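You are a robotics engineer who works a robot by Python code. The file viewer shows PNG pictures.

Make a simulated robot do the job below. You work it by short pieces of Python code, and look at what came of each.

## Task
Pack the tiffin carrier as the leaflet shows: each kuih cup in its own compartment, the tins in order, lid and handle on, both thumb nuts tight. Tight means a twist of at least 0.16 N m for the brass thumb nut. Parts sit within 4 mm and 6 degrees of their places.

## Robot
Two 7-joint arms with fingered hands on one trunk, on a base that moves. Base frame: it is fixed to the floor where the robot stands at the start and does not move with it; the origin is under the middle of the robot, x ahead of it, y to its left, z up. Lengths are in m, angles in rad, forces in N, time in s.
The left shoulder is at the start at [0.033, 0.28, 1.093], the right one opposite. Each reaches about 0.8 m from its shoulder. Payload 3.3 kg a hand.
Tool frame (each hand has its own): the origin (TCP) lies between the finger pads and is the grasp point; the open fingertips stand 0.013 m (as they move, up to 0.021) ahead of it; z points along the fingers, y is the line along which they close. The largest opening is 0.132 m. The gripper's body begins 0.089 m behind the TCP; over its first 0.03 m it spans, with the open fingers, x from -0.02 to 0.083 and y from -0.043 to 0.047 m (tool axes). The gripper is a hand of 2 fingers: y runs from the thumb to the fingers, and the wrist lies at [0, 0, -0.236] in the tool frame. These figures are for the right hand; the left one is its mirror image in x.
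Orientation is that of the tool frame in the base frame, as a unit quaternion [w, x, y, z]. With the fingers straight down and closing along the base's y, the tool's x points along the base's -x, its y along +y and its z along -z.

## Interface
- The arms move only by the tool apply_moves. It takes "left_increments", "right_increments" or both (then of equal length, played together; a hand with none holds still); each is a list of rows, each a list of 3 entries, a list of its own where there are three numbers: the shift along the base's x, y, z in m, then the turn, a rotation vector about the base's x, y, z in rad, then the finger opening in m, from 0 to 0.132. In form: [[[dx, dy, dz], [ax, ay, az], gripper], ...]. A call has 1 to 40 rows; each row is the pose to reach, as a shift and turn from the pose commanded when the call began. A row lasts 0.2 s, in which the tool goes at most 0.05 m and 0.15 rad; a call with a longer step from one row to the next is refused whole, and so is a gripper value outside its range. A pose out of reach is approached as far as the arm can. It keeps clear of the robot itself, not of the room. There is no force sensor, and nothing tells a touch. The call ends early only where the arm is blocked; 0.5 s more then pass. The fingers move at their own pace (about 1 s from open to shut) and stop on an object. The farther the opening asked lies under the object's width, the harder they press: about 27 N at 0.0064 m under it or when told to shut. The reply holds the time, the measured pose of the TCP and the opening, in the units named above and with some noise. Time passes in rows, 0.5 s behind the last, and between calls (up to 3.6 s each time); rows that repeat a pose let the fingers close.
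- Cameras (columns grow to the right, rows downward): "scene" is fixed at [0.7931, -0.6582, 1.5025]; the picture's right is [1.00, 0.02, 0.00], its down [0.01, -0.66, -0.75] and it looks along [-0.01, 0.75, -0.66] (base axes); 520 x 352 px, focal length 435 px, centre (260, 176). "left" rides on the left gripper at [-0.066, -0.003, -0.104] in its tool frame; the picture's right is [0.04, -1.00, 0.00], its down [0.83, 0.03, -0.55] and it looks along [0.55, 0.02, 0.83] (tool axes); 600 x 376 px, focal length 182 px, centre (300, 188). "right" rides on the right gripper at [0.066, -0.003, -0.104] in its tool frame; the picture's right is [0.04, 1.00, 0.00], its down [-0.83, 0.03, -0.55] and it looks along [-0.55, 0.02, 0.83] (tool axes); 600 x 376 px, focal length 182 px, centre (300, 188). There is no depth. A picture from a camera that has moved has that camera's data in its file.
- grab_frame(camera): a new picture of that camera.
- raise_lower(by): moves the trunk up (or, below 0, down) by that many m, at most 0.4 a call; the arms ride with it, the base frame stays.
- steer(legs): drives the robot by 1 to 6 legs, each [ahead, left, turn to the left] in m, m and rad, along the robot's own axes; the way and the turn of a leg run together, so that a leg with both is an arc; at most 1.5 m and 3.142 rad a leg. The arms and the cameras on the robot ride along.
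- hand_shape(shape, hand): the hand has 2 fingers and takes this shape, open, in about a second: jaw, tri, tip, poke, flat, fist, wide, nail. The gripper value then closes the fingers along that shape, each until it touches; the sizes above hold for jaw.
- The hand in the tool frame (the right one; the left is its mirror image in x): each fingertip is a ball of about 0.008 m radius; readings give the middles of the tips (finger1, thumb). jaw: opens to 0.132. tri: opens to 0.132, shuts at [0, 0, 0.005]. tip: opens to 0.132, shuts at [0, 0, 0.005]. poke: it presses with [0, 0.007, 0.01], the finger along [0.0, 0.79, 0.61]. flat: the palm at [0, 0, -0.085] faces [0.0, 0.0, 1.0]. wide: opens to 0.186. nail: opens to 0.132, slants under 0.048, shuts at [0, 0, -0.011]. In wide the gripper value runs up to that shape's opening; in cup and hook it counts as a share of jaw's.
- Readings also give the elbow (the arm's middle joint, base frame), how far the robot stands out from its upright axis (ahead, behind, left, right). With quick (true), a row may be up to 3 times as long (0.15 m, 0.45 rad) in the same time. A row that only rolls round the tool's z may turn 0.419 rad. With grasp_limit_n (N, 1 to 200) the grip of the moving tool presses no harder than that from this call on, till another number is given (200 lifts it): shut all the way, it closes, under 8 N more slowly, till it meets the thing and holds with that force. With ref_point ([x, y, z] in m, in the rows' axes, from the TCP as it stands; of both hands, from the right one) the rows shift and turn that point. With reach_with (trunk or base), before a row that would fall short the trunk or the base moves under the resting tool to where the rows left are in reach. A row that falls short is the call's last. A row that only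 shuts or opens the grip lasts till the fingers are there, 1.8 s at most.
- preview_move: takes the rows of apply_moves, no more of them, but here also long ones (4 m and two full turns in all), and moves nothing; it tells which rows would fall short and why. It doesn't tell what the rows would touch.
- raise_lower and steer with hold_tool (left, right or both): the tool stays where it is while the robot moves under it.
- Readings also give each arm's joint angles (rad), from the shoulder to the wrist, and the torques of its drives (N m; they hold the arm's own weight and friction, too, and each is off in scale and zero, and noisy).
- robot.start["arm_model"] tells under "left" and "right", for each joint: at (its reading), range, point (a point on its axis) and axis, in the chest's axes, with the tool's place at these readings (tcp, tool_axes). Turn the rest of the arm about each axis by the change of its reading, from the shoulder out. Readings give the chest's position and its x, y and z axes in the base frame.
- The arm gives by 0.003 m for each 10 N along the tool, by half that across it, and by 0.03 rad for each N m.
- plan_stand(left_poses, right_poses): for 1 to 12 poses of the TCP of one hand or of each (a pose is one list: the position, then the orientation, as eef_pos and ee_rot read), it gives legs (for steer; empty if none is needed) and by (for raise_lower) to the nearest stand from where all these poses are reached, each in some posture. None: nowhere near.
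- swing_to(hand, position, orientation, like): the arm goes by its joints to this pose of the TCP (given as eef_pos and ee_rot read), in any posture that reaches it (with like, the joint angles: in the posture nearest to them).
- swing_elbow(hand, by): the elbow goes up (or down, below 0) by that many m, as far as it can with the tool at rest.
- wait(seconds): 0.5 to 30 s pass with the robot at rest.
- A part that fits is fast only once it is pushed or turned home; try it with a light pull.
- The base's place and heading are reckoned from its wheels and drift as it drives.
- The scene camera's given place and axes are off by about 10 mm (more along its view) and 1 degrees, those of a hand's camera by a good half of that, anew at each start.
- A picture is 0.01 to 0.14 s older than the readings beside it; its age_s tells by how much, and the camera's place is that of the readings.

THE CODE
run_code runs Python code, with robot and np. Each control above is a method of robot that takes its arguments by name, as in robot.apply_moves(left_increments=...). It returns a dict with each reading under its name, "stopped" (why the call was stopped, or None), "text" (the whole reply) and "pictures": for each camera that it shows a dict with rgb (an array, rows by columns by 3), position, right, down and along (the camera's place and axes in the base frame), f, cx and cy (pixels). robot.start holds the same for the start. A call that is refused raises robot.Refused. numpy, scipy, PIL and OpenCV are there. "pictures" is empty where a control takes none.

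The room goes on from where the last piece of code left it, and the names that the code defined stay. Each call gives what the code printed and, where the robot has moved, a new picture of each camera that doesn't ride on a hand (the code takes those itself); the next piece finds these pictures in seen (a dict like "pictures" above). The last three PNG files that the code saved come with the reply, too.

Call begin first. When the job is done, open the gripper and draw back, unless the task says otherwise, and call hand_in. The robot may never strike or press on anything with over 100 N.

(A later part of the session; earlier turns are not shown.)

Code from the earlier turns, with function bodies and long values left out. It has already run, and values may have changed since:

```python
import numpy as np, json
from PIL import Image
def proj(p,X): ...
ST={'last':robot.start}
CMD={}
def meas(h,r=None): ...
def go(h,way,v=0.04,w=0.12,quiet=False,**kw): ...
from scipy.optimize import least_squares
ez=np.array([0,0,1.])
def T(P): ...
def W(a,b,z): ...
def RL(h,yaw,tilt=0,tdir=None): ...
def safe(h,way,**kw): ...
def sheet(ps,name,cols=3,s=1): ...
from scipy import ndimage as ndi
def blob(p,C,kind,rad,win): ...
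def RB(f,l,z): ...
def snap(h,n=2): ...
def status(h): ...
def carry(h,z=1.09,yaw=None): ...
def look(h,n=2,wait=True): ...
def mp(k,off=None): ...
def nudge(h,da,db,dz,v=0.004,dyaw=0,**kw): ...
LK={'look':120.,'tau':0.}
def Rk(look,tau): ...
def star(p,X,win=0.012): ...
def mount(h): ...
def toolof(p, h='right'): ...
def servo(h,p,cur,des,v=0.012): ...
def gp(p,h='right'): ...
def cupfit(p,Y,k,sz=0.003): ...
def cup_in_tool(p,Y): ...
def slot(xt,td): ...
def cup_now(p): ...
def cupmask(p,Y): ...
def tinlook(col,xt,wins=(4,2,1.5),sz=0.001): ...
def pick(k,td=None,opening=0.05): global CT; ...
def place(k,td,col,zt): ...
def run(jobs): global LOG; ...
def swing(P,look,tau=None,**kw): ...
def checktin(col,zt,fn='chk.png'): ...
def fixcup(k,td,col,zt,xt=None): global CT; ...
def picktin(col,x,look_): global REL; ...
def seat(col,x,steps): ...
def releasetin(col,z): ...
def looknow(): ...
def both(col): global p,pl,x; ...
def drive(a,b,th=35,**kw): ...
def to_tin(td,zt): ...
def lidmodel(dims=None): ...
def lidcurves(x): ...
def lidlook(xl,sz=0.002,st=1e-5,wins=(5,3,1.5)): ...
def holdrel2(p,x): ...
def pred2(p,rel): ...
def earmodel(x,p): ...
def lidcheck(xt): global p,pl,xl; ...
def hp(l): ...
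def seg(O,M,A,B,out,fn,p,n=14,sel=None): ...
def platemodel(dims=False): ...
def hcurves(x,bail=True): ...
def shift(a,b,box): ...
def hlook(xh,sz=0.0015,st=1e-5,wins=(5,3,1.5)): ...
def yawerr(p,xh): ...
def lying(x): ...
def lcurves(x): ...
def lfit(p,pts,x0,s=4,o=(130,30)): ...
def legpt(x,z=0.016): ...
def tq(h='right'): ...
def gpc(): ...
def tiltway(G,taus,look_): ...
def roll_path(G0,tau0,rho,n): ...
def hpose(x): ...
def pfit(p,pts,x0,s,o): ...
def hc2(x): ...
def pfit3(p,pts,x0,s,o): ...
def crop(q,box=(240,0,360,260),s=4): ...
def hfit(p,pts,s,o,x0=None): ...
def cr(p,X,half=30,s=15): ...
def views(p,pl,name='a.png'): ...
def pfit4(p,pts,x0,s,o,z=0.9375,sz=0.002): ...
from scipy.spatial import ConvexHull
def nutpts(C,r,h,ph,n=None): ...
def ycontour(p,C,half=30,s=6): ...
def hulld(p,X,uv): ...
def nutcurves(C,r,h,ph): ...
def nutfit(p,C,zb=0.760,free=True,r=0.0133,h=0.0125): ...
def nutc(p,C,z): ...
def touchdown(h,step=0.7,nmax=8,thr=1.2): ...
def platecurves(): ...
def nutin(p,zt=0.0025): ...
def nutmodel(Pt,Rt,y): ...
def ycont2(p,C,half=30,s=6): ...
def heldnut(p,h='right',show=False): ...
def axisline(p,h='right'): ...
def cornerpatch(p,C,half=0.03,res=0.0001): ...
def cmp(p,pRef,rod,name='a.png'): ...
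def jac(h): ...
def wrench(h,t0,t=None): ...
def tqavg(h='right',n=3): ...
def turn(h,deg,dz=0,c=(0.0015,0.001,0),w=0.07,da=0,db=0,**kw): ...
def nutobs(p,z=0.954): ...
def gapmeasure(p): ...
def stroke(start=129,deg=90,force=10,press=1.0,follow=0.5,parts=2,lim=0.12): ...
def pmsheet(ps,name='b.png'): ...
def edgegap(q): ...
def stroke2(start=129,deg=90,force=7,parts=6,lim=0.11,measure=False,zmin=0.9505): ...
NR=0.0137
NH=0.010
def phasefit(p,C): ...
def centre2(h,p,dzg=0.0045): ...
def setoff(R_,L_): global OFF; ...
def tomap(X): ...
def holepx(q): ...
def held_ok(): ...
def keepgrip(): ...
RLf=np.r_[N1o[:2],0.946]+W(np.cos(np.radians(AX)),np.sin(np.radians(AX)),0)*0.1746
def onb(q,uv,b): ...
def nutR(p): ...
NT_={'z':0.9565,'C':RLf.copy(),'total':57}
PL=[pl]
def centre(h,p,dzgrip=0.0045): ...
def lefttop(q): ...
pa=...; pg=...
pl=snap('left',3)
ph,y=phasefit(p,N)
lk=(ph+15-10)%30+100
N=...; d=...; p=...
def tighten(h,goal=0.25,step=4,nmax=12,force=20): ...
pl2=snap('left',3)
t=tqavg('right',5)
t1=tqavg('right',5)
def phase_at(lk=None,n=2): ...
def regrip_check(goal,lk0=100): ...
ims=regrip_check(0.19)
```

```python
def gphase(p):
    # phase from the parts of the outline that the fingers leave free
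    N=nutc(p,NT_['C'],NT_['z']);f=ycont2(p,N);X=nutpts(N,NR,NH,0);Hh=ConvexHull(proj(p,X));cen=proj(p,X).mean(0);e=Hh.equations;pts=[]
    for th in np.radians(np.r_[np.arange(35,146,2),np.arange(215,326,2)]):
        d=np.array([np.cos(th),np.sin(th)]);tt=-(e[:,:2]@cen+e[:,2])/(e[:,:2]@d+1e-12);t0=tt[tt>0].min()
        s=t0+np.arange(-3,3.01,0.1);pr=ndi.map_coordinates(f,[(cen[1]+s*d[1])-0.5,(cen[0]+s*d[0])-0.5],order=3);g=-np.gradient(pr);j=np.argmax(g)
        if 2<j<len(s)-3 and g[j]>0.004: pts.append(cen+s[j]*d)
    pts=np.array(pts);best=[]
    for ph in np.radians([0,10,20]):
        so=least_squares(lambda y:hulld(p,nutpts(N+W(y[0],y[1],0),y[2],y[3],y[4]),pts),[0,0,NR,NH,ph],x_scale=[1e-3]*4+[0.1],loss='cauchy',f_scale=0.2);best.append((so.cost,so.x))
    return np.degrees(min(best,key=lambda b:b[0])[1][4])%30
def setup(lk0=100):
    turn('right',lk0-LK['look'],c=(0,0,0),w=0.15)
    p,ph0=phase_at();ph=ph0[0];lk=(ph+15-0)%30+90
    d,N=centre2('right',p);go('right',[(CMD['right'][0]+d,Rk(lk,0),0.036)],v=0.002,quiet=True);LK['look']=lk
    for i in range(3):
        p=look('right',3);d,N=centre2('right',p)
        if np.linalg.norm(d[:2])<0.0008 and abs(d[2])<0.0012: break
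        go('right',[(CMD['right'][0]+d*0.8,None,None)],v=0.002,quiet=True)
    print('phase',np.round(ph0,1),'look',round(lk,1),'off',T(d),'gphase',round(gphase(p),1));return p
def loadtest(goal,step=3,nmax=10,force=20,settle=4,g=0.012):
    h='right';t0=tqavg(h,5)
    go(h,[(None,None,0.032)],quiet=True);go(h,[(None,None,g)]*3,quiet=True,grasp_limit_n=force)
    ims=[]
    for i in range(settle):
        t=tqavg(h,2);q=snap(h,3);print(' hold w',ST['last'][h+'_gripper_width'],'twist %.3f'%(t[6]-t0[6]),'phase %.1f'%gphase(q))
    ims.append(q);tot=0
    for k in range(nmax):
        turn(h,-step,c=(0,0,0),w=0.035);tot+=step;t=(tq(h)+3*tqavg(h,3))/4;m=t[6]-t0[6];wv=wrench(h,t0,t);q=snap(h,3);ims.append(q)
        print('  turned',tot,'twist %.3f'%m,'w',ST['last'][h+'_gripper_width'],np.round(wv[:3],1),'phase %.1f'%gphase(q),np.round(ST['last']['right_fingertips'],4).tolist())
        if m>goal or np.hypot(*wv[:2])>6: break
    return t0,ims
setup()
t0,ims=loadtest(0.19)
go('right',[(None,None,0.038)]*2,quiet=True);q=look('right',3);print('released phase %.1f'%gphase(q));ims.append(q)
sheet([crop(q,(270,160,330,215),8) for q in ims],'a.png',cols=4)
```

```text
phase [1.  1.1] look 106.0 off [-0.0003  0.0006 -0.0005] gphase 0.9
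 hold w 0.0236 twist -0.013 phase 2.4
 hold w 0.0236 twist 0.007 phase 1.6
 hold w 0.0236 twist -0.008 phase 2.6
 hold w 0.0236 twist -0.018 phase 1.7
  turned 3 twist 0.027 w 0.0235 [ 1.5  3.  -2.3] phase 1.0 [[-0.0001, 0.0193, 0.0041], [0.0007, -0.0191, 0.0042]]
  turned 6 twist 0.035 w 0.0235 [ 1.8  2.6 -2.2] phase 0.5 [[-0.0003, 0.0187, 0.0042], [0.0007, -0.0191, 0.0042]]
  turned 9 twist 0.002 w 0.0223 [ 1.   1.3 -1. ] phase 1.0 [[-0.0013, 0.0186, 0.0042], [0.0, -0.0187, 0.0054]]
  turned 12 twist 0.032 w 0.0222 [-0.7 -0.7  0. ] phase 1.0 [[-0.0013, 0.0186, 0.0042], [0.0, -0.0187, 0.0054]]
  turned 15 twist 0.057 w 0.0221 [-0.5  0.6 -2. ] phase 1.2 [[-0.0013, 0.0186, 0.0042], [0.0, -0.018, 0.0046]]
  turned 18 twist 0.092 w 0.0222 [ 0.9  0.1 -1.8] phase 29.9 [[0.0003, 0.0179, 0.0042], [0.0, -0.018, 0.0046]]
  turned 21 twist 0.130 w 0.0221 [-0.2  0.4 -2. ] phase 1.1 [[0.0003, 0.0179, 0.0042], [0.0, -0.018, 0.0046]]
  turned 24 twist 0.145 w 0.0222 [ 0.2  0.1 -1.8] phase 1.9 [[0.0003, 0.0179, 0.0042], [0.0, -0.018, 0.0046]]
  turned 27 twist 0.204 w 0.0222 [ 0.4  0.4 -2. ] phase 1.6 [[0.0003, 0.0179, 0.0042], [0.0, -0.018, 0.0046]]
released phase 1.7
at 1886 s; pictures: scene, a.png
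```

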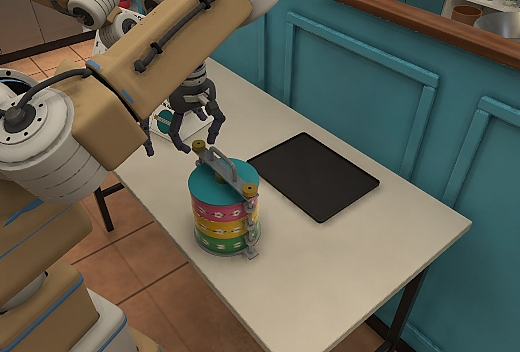

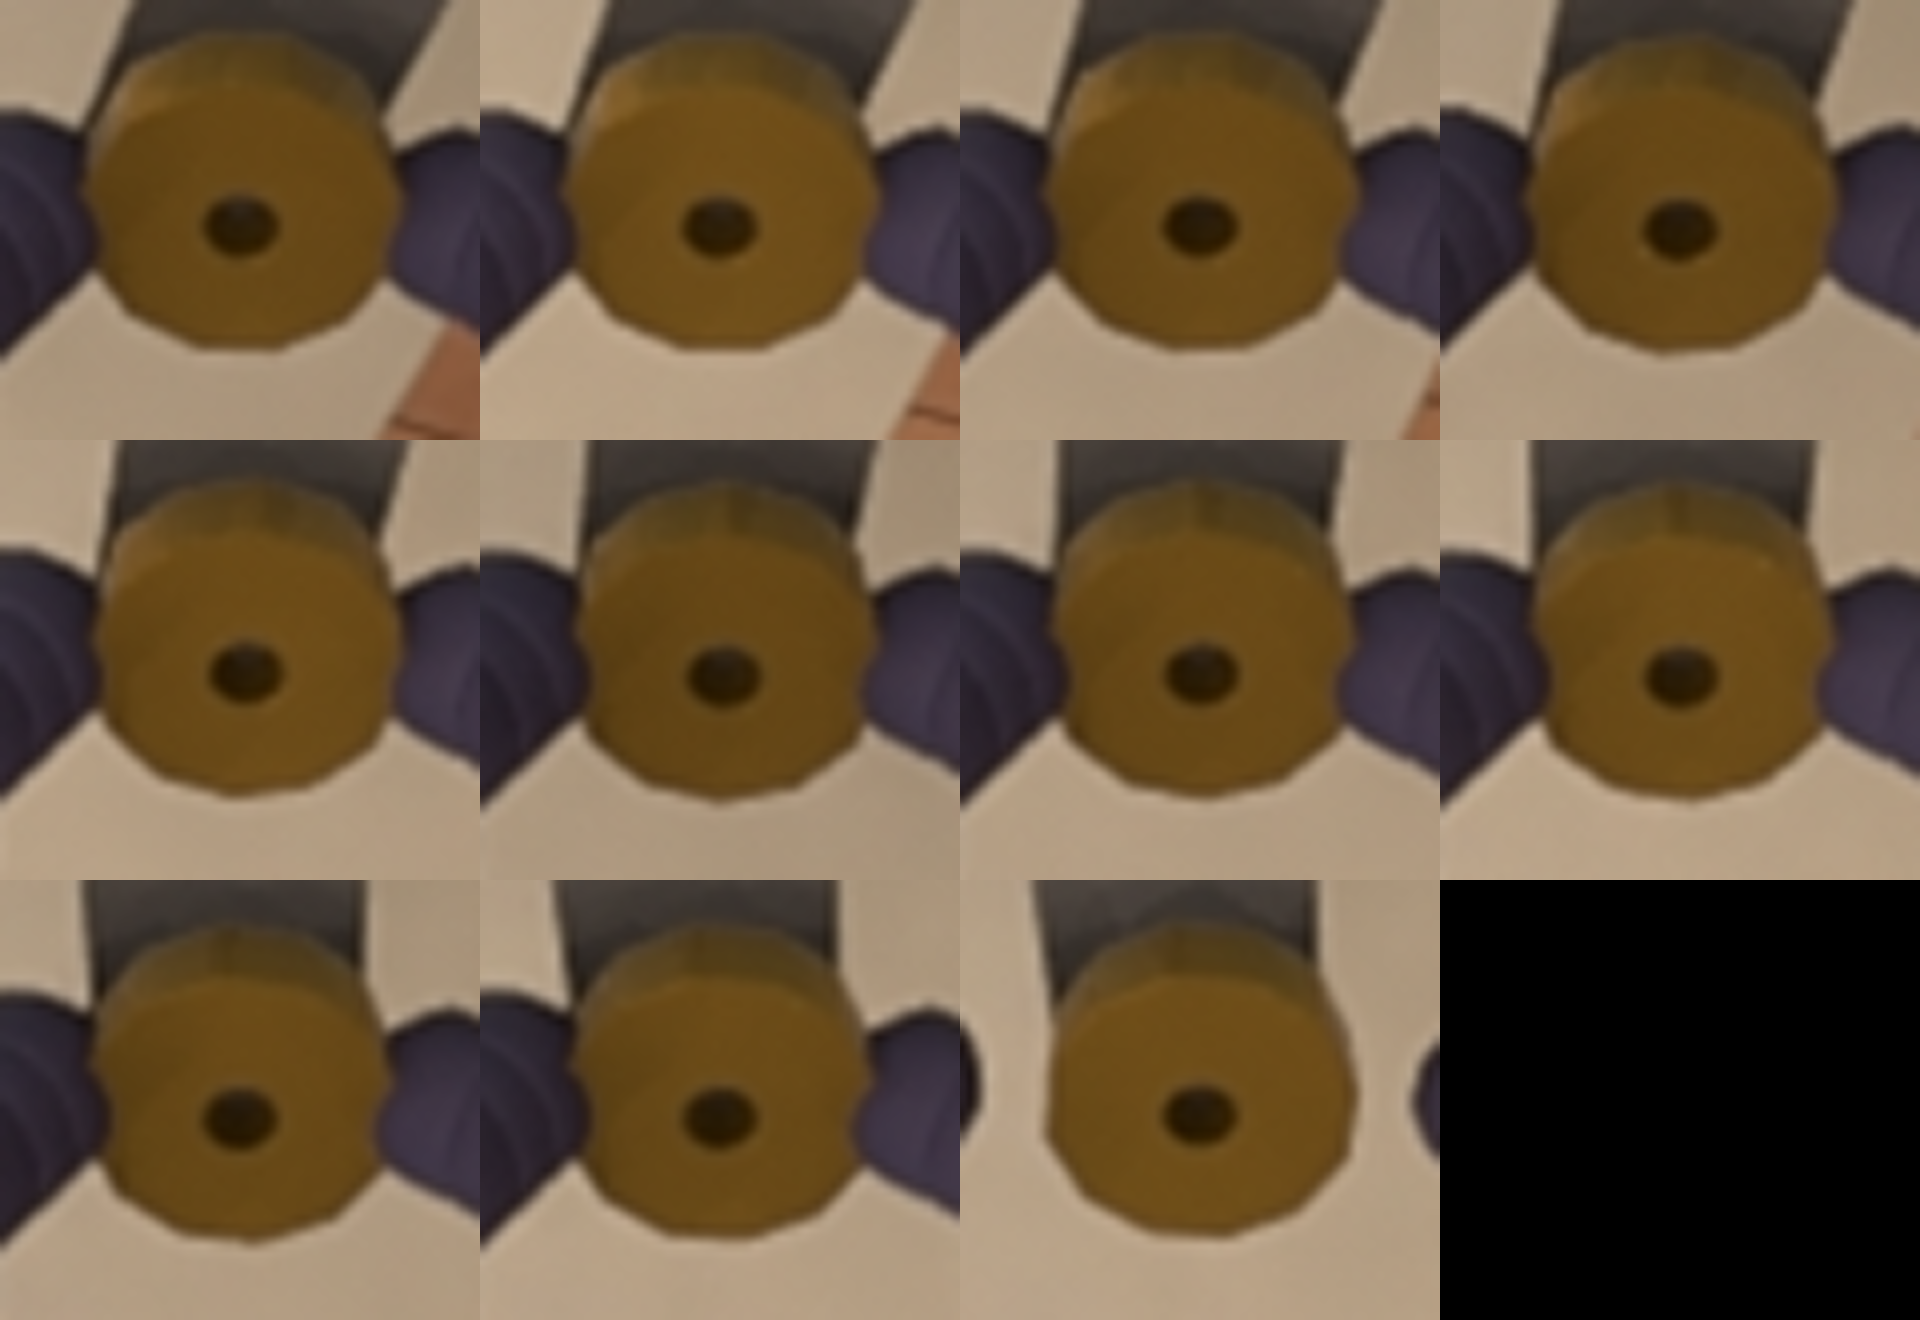

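```python
NL=NT_['C'].copy()
r=safe('right',[(np.r_[CMD['right'][0][:2],1.03],None,None)],v=0.012)
N1o=np.r_[mp('rodR')[:2],0.952]
r=safe('right',[(np.r_[N1o[:2],1.03],Rk(100,0),0.038),(np.r_[N1o[:2],0.985],None,None)],v=0.015);LK['look']=100
p=look('right',3);N,sc=blob(p,N1o,'dark',0.003,0.007);print(T(N),sc);NT_={'z':0.952,'C':N.copy(),'total':0}
d=N+ez*0.008-gp(p);go('right',[(CMD['right'][0]+d,None,None)],v=0.005,quiet=True)
p=look('right',3);NT_['C']=nutc(p,NT_['C'],0.952);status('right')
setup()
t0,ims=loadtest(0.24,nmax=13,settle=1)
t=tqavg('right',4)
go('right',[(None,None,0.038)]*2,quiet=True);t1=tqavg('right',4);q=look('right',3);print('held twist',t[6]-t1[6],'released phase %.1f'%gphase(q));ims.append(q)
sheet([crop(q,(270,160,330,215),8) for q in ims],'a.png',cols=4)
```

```text
right at [0.669  0.0412 1.0308] err mm [-0.8 -0.6  0.8] rot err [ 0.001 -0.003  0.   ] w 0.0385 t 1887.6
right at [ 0.7721 -0.1     0.9865] err mm [ 0.3 -0.6  1.5] rot err [-0.001  0.004  0.   ] w 0.0385 t 1890.9
[ 0.5192 -0.5799  0.952 ] 23.174438
right tcp [ 0.5218 -0.5809  0.9619] elbow [ 0.4516 -0.7626  1.3359] q [2.175, 0.82, -2.222, 2.159, -1.19, 0.211, -0.211] w 0.0385
phase [6.8 8.2] look 111.8 off [-0.0006 -0.0005 -0.0003] gphase 7.5
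 hold w 0.0228 twist 0.081 phase 7.5
  turned 3 twist 0.163 w 0.0228 [ 1.7 -0.5 -3.7] phase 5.6 [[-0.0007, 0.0192, 0.0052], [-0.0004, -0.0181, 0.0044]]
  turned 6 twist 0.233 w 0.0229 [-2.1 -0.7 -1.4] phase 6.8 [[-0.0007, 0.0192, 0.0052], [-0.0004, -0.0181, 0.0044]]
  turned 9 twist 0.256 w 0.0226 [-2.3 -0.8 -3.4] phase 2.1 [[-0.0007, 0.0192, 0.0052], [-0.0004, -0.0181, 0.0044]]
held twist 0.24250000000000002 released phase 3.1
at 1917 s; pictures: scene, a.png
```

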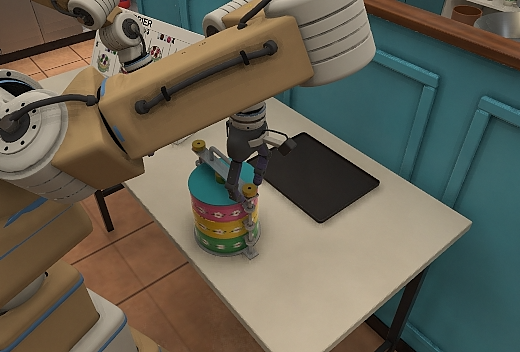

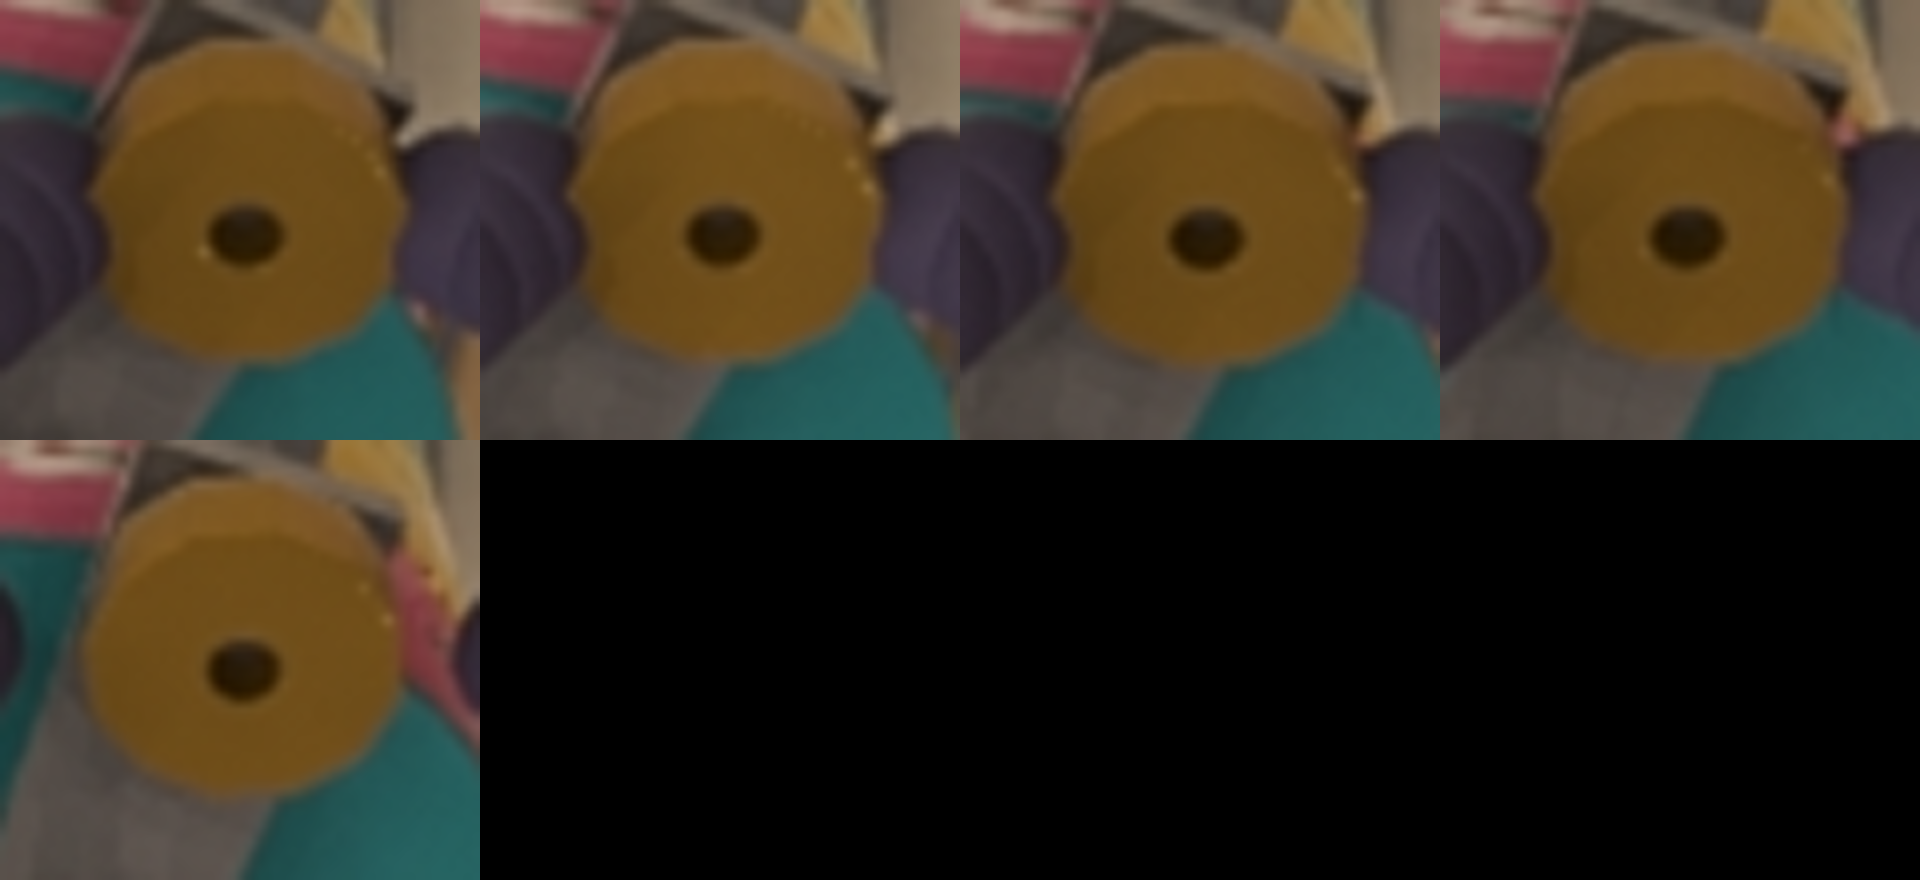

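```python
go('right',[(None,None,0.06)],quiet=True,grasp_limit_n=200)
nudge('right',0,0,70,v=0.012)
Cc=(np.r_[NT_['C'][:2],0]+np.r_[NL[:2],0])/2
r=safe('right',[(Cc+ez*1.06+W(0,0.02,0),Rk(86,0),0.132)],v=0.02);LK['look']=86
ptop=look('right',4);pl=snap('left',4)
# side view from the far side
S=Cc+W(0.15,-0.05,0)
way=[(S+ez*1.05,Rk(160,0),0.132),(S+ez*0.99,Rk(165,-22),None),(S+ez*0.885,Rk(165,-22),None)]
r=safe('right',way,v=0.02)
if r: LK.update(look=165,tau=-22)
pside=look('right',4)
Image.fromarray(np.hstack([crop(ptop,(190,30,410,270),4),np.rot90(crop(pl,(190,100,410,340),4),2)])).save('a.png')
Image.fromarray(np.rot90(crop(pside,(150,100,450,360),5),2).copy()).save('b.png')
```

```text
right at [ 0.7072 -0.0156  1.0604] err mm [-0.6 -0.8  0.4] rot err [ 0.001 -0.003 -0.001] w 0.1319 t 1921.9
NOT MOVED: right hand would fall short: row 4, 5 (row 4: joint 3, 5 at its end (1 is at the shoulder); short by 0.039 m and 0.262 rad; another posture of the arm reaches the last pose; with reach_with the robot looks for a place from which the rows are in reach)
at 1923 s; pictures: scene, a.png, b.png
```

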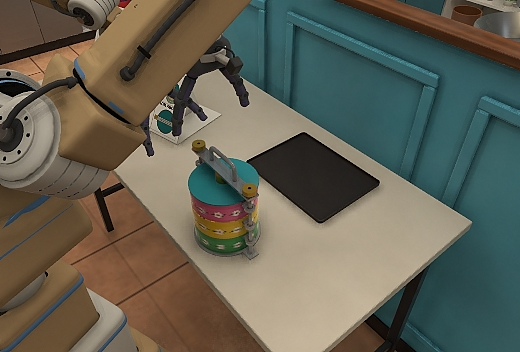

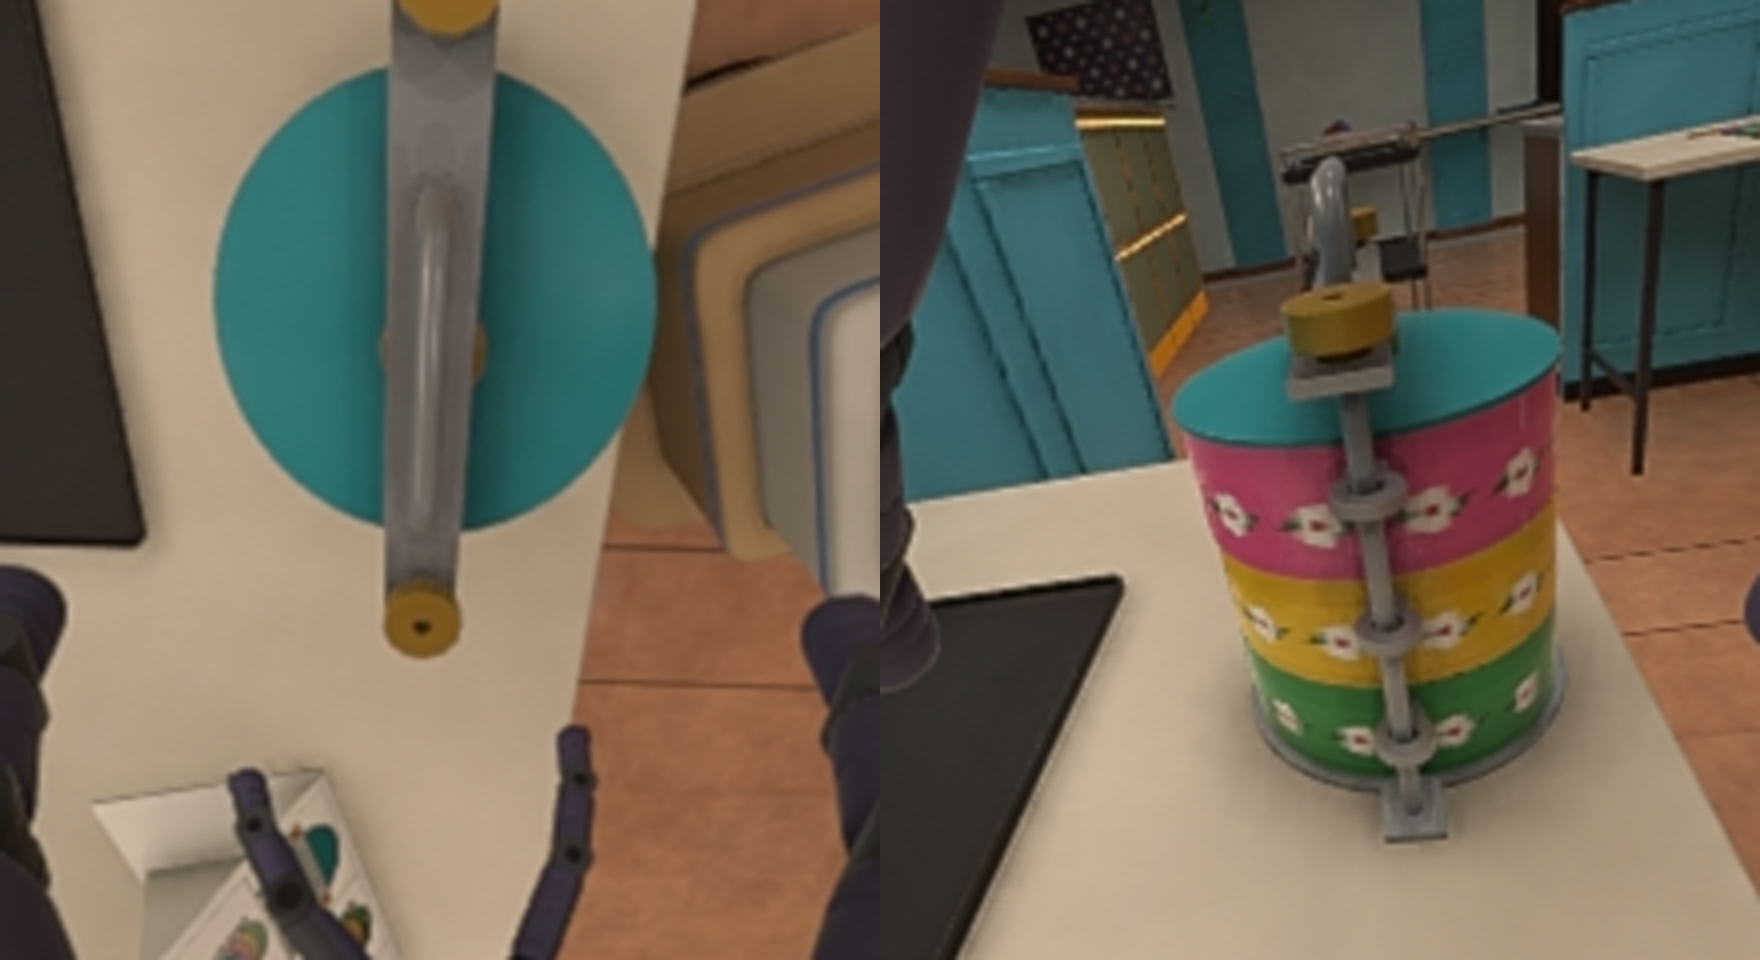

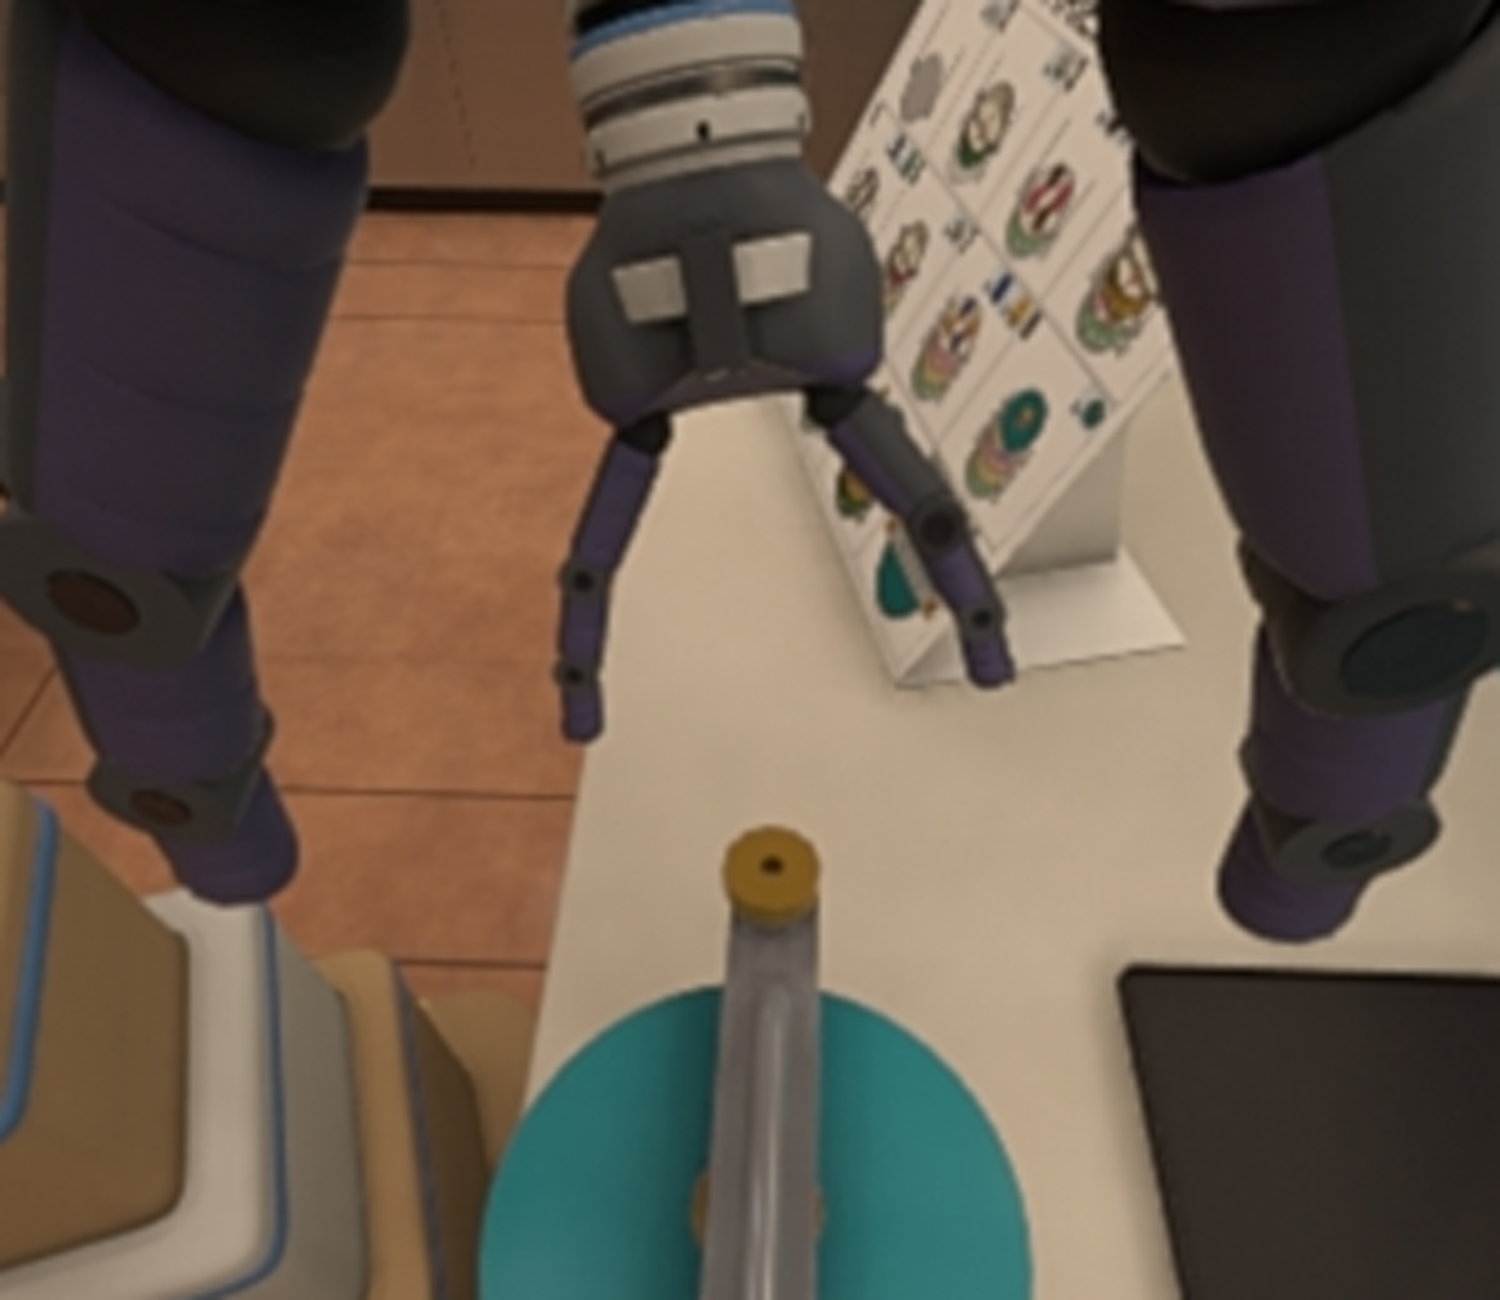

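```python
safe('left',[(CMD['left'][0]+ez*0.13+W(-0.02,0.04,0),RL('left',-80,10,-50),None)],v=0.025,w=0.1);carry('left')
safe('right',[(RB(0.35,-0.2,1.10),Rk(70,0),0.132)],v=0.03);LK['look']=70
drive(-0.12,-0.25,10)
status('left');status('right')
ST['last']=robot.wait(seconds=3)
S1=robot.grab_frame(camera='scene')['pictures']['scene'];S0=robot.start['pictures']['scene']
Image.fromarray(np.vstack([crop(q,(0,0,520,352),2) for q in (S0,S1)])).save('a.png')
for nm,box in (('leaflet',(100,10,195,100)),('tray',(340,160,385,215)),('table corner',(420,205,480,250))):
    try: print(nm,shift(S0,S1,box))
    except Exception as e: print(nm,e)
Image.fromarray(crop(S1,(170,125,290,270),8)).save('b.png')
```

```text
left at [0.5725 0.1339 1.0565] err mm [-0.2 -3.4  1.5] rot err [-0.001 -0.003  0.004] w 0.1318 t 1924.9
left at [0.3426 0.201  1.0913] err mm [-0.2 -1.9  1.3] rot err [-0.     0.002  0.005] w 0.1318 t 1927.7
right at [ 0.6798 -0.0168  1.0995] err mm [ 1.5 -1.9 -0.5] rot err [-0.001 -0.002 -0.005] w 0.1319 t 1929.4
base a,b,th [-0.1167 -0.2382] 0.108 stopped None t 1932.2
left tcp [0.2073 0.0006 1.0912] elbow [0.0626 0.162  1.4252] q [2.403, 0.429, -2.018, 1.967, -1.218, 0.644, 0.969] w 0.1318
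right tcp [ 0.2533 -0.3976  1.0995] elbow [ 0.1421 -0.5876  1.4233] q [2.407, 0.415, -1.998, 1.939, -1.244, 0.663, 0.536] w 0.1319
leaflet [0.   0.01]
tray [0.43 0.28]
table corner [0.13 0.52]
at 1935 s; pictures: scene, a.png, b.png
```

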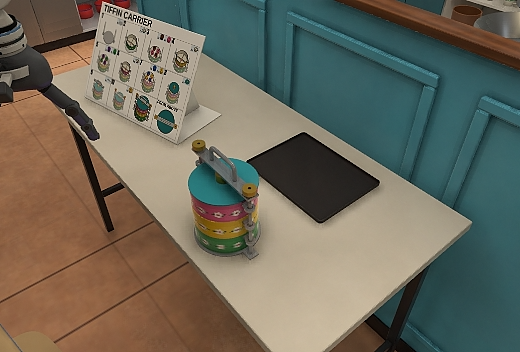

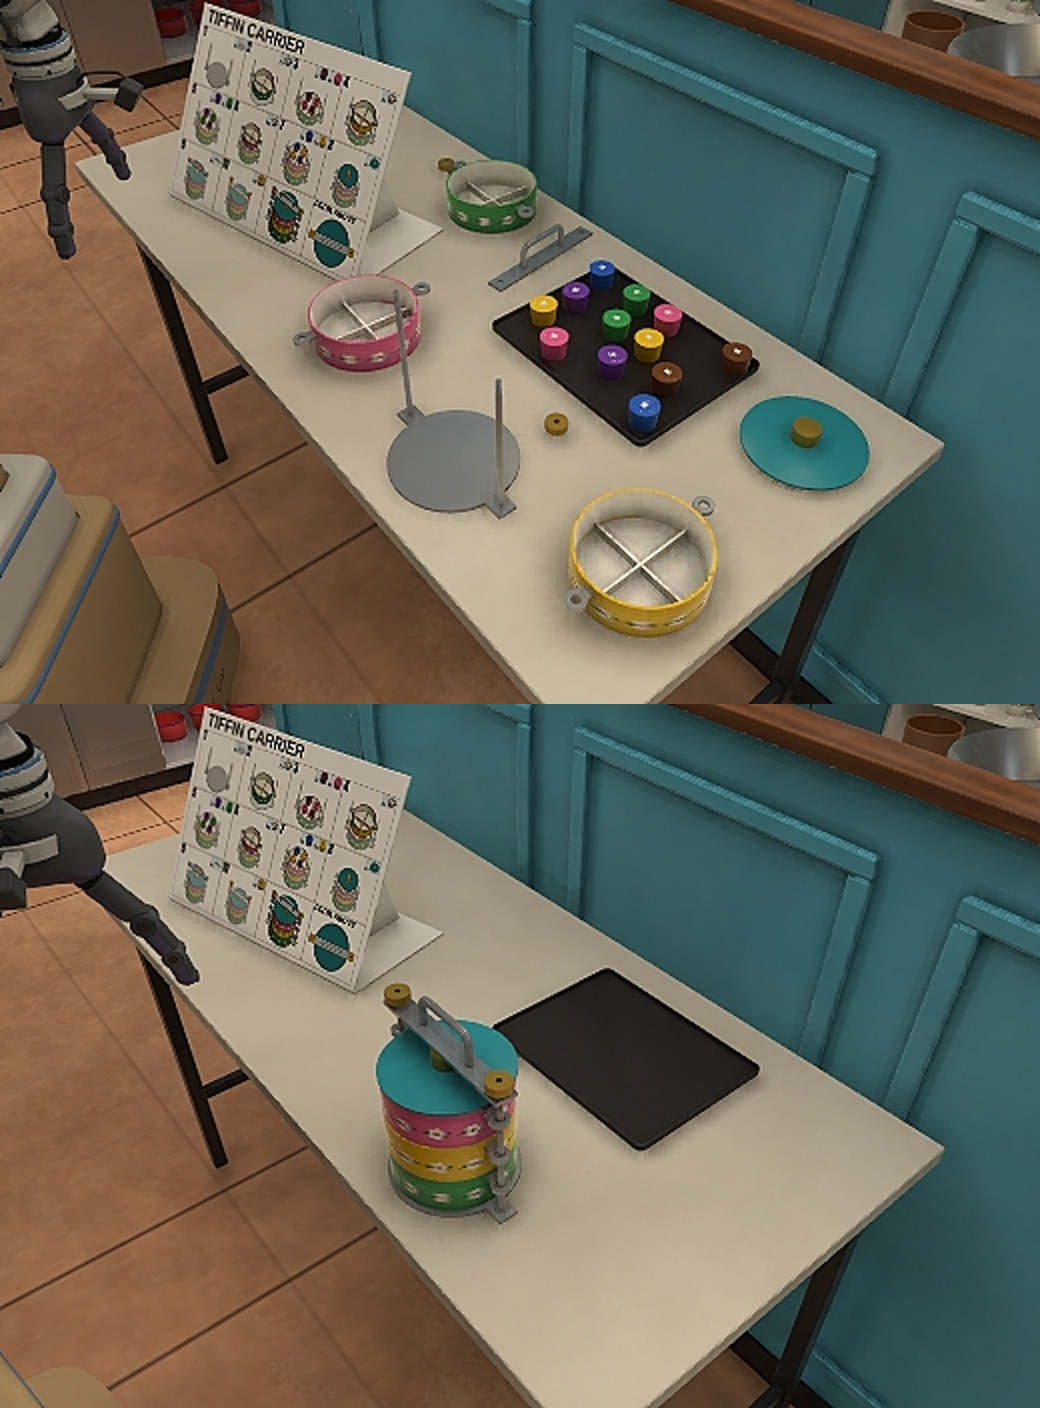

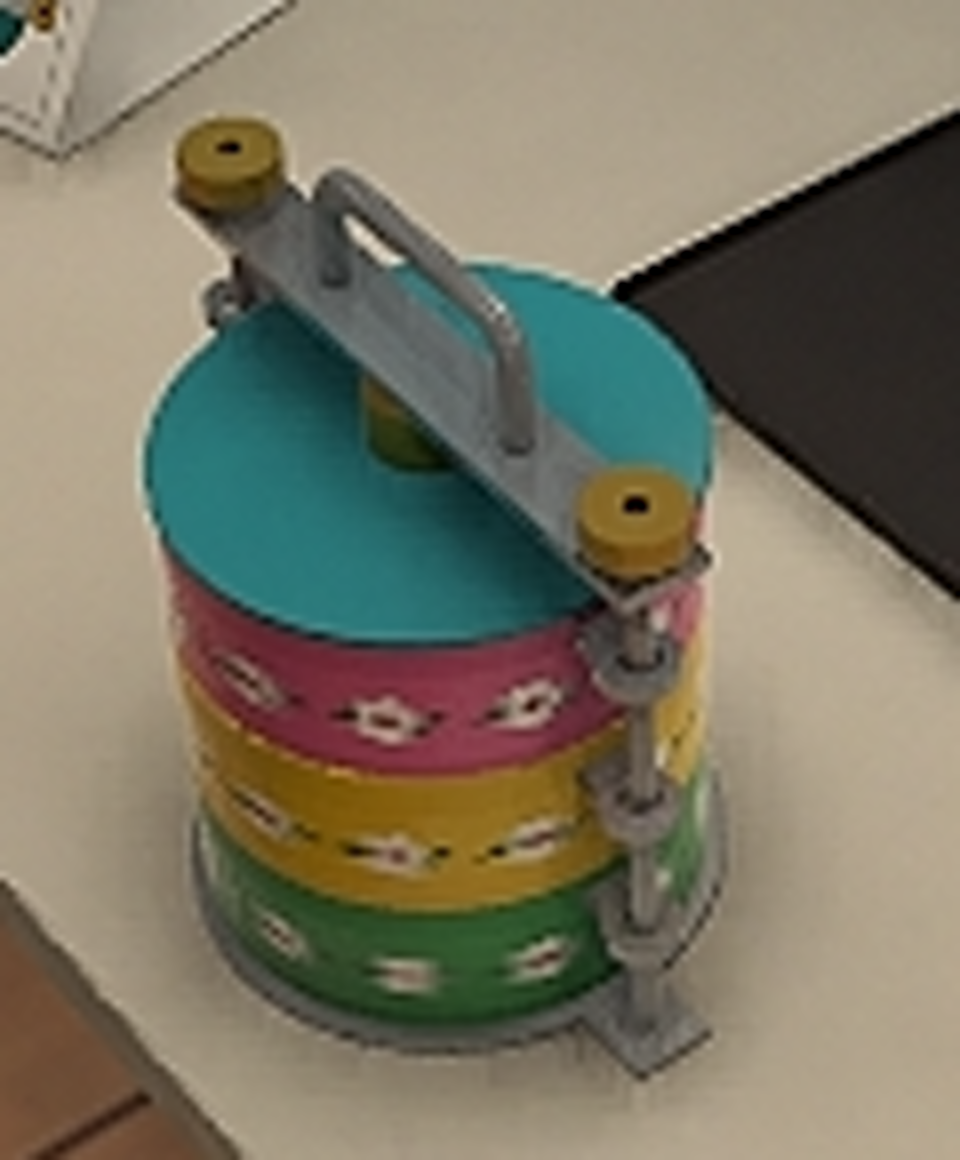

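Request:
hand_in()

```text
Handed in.
```

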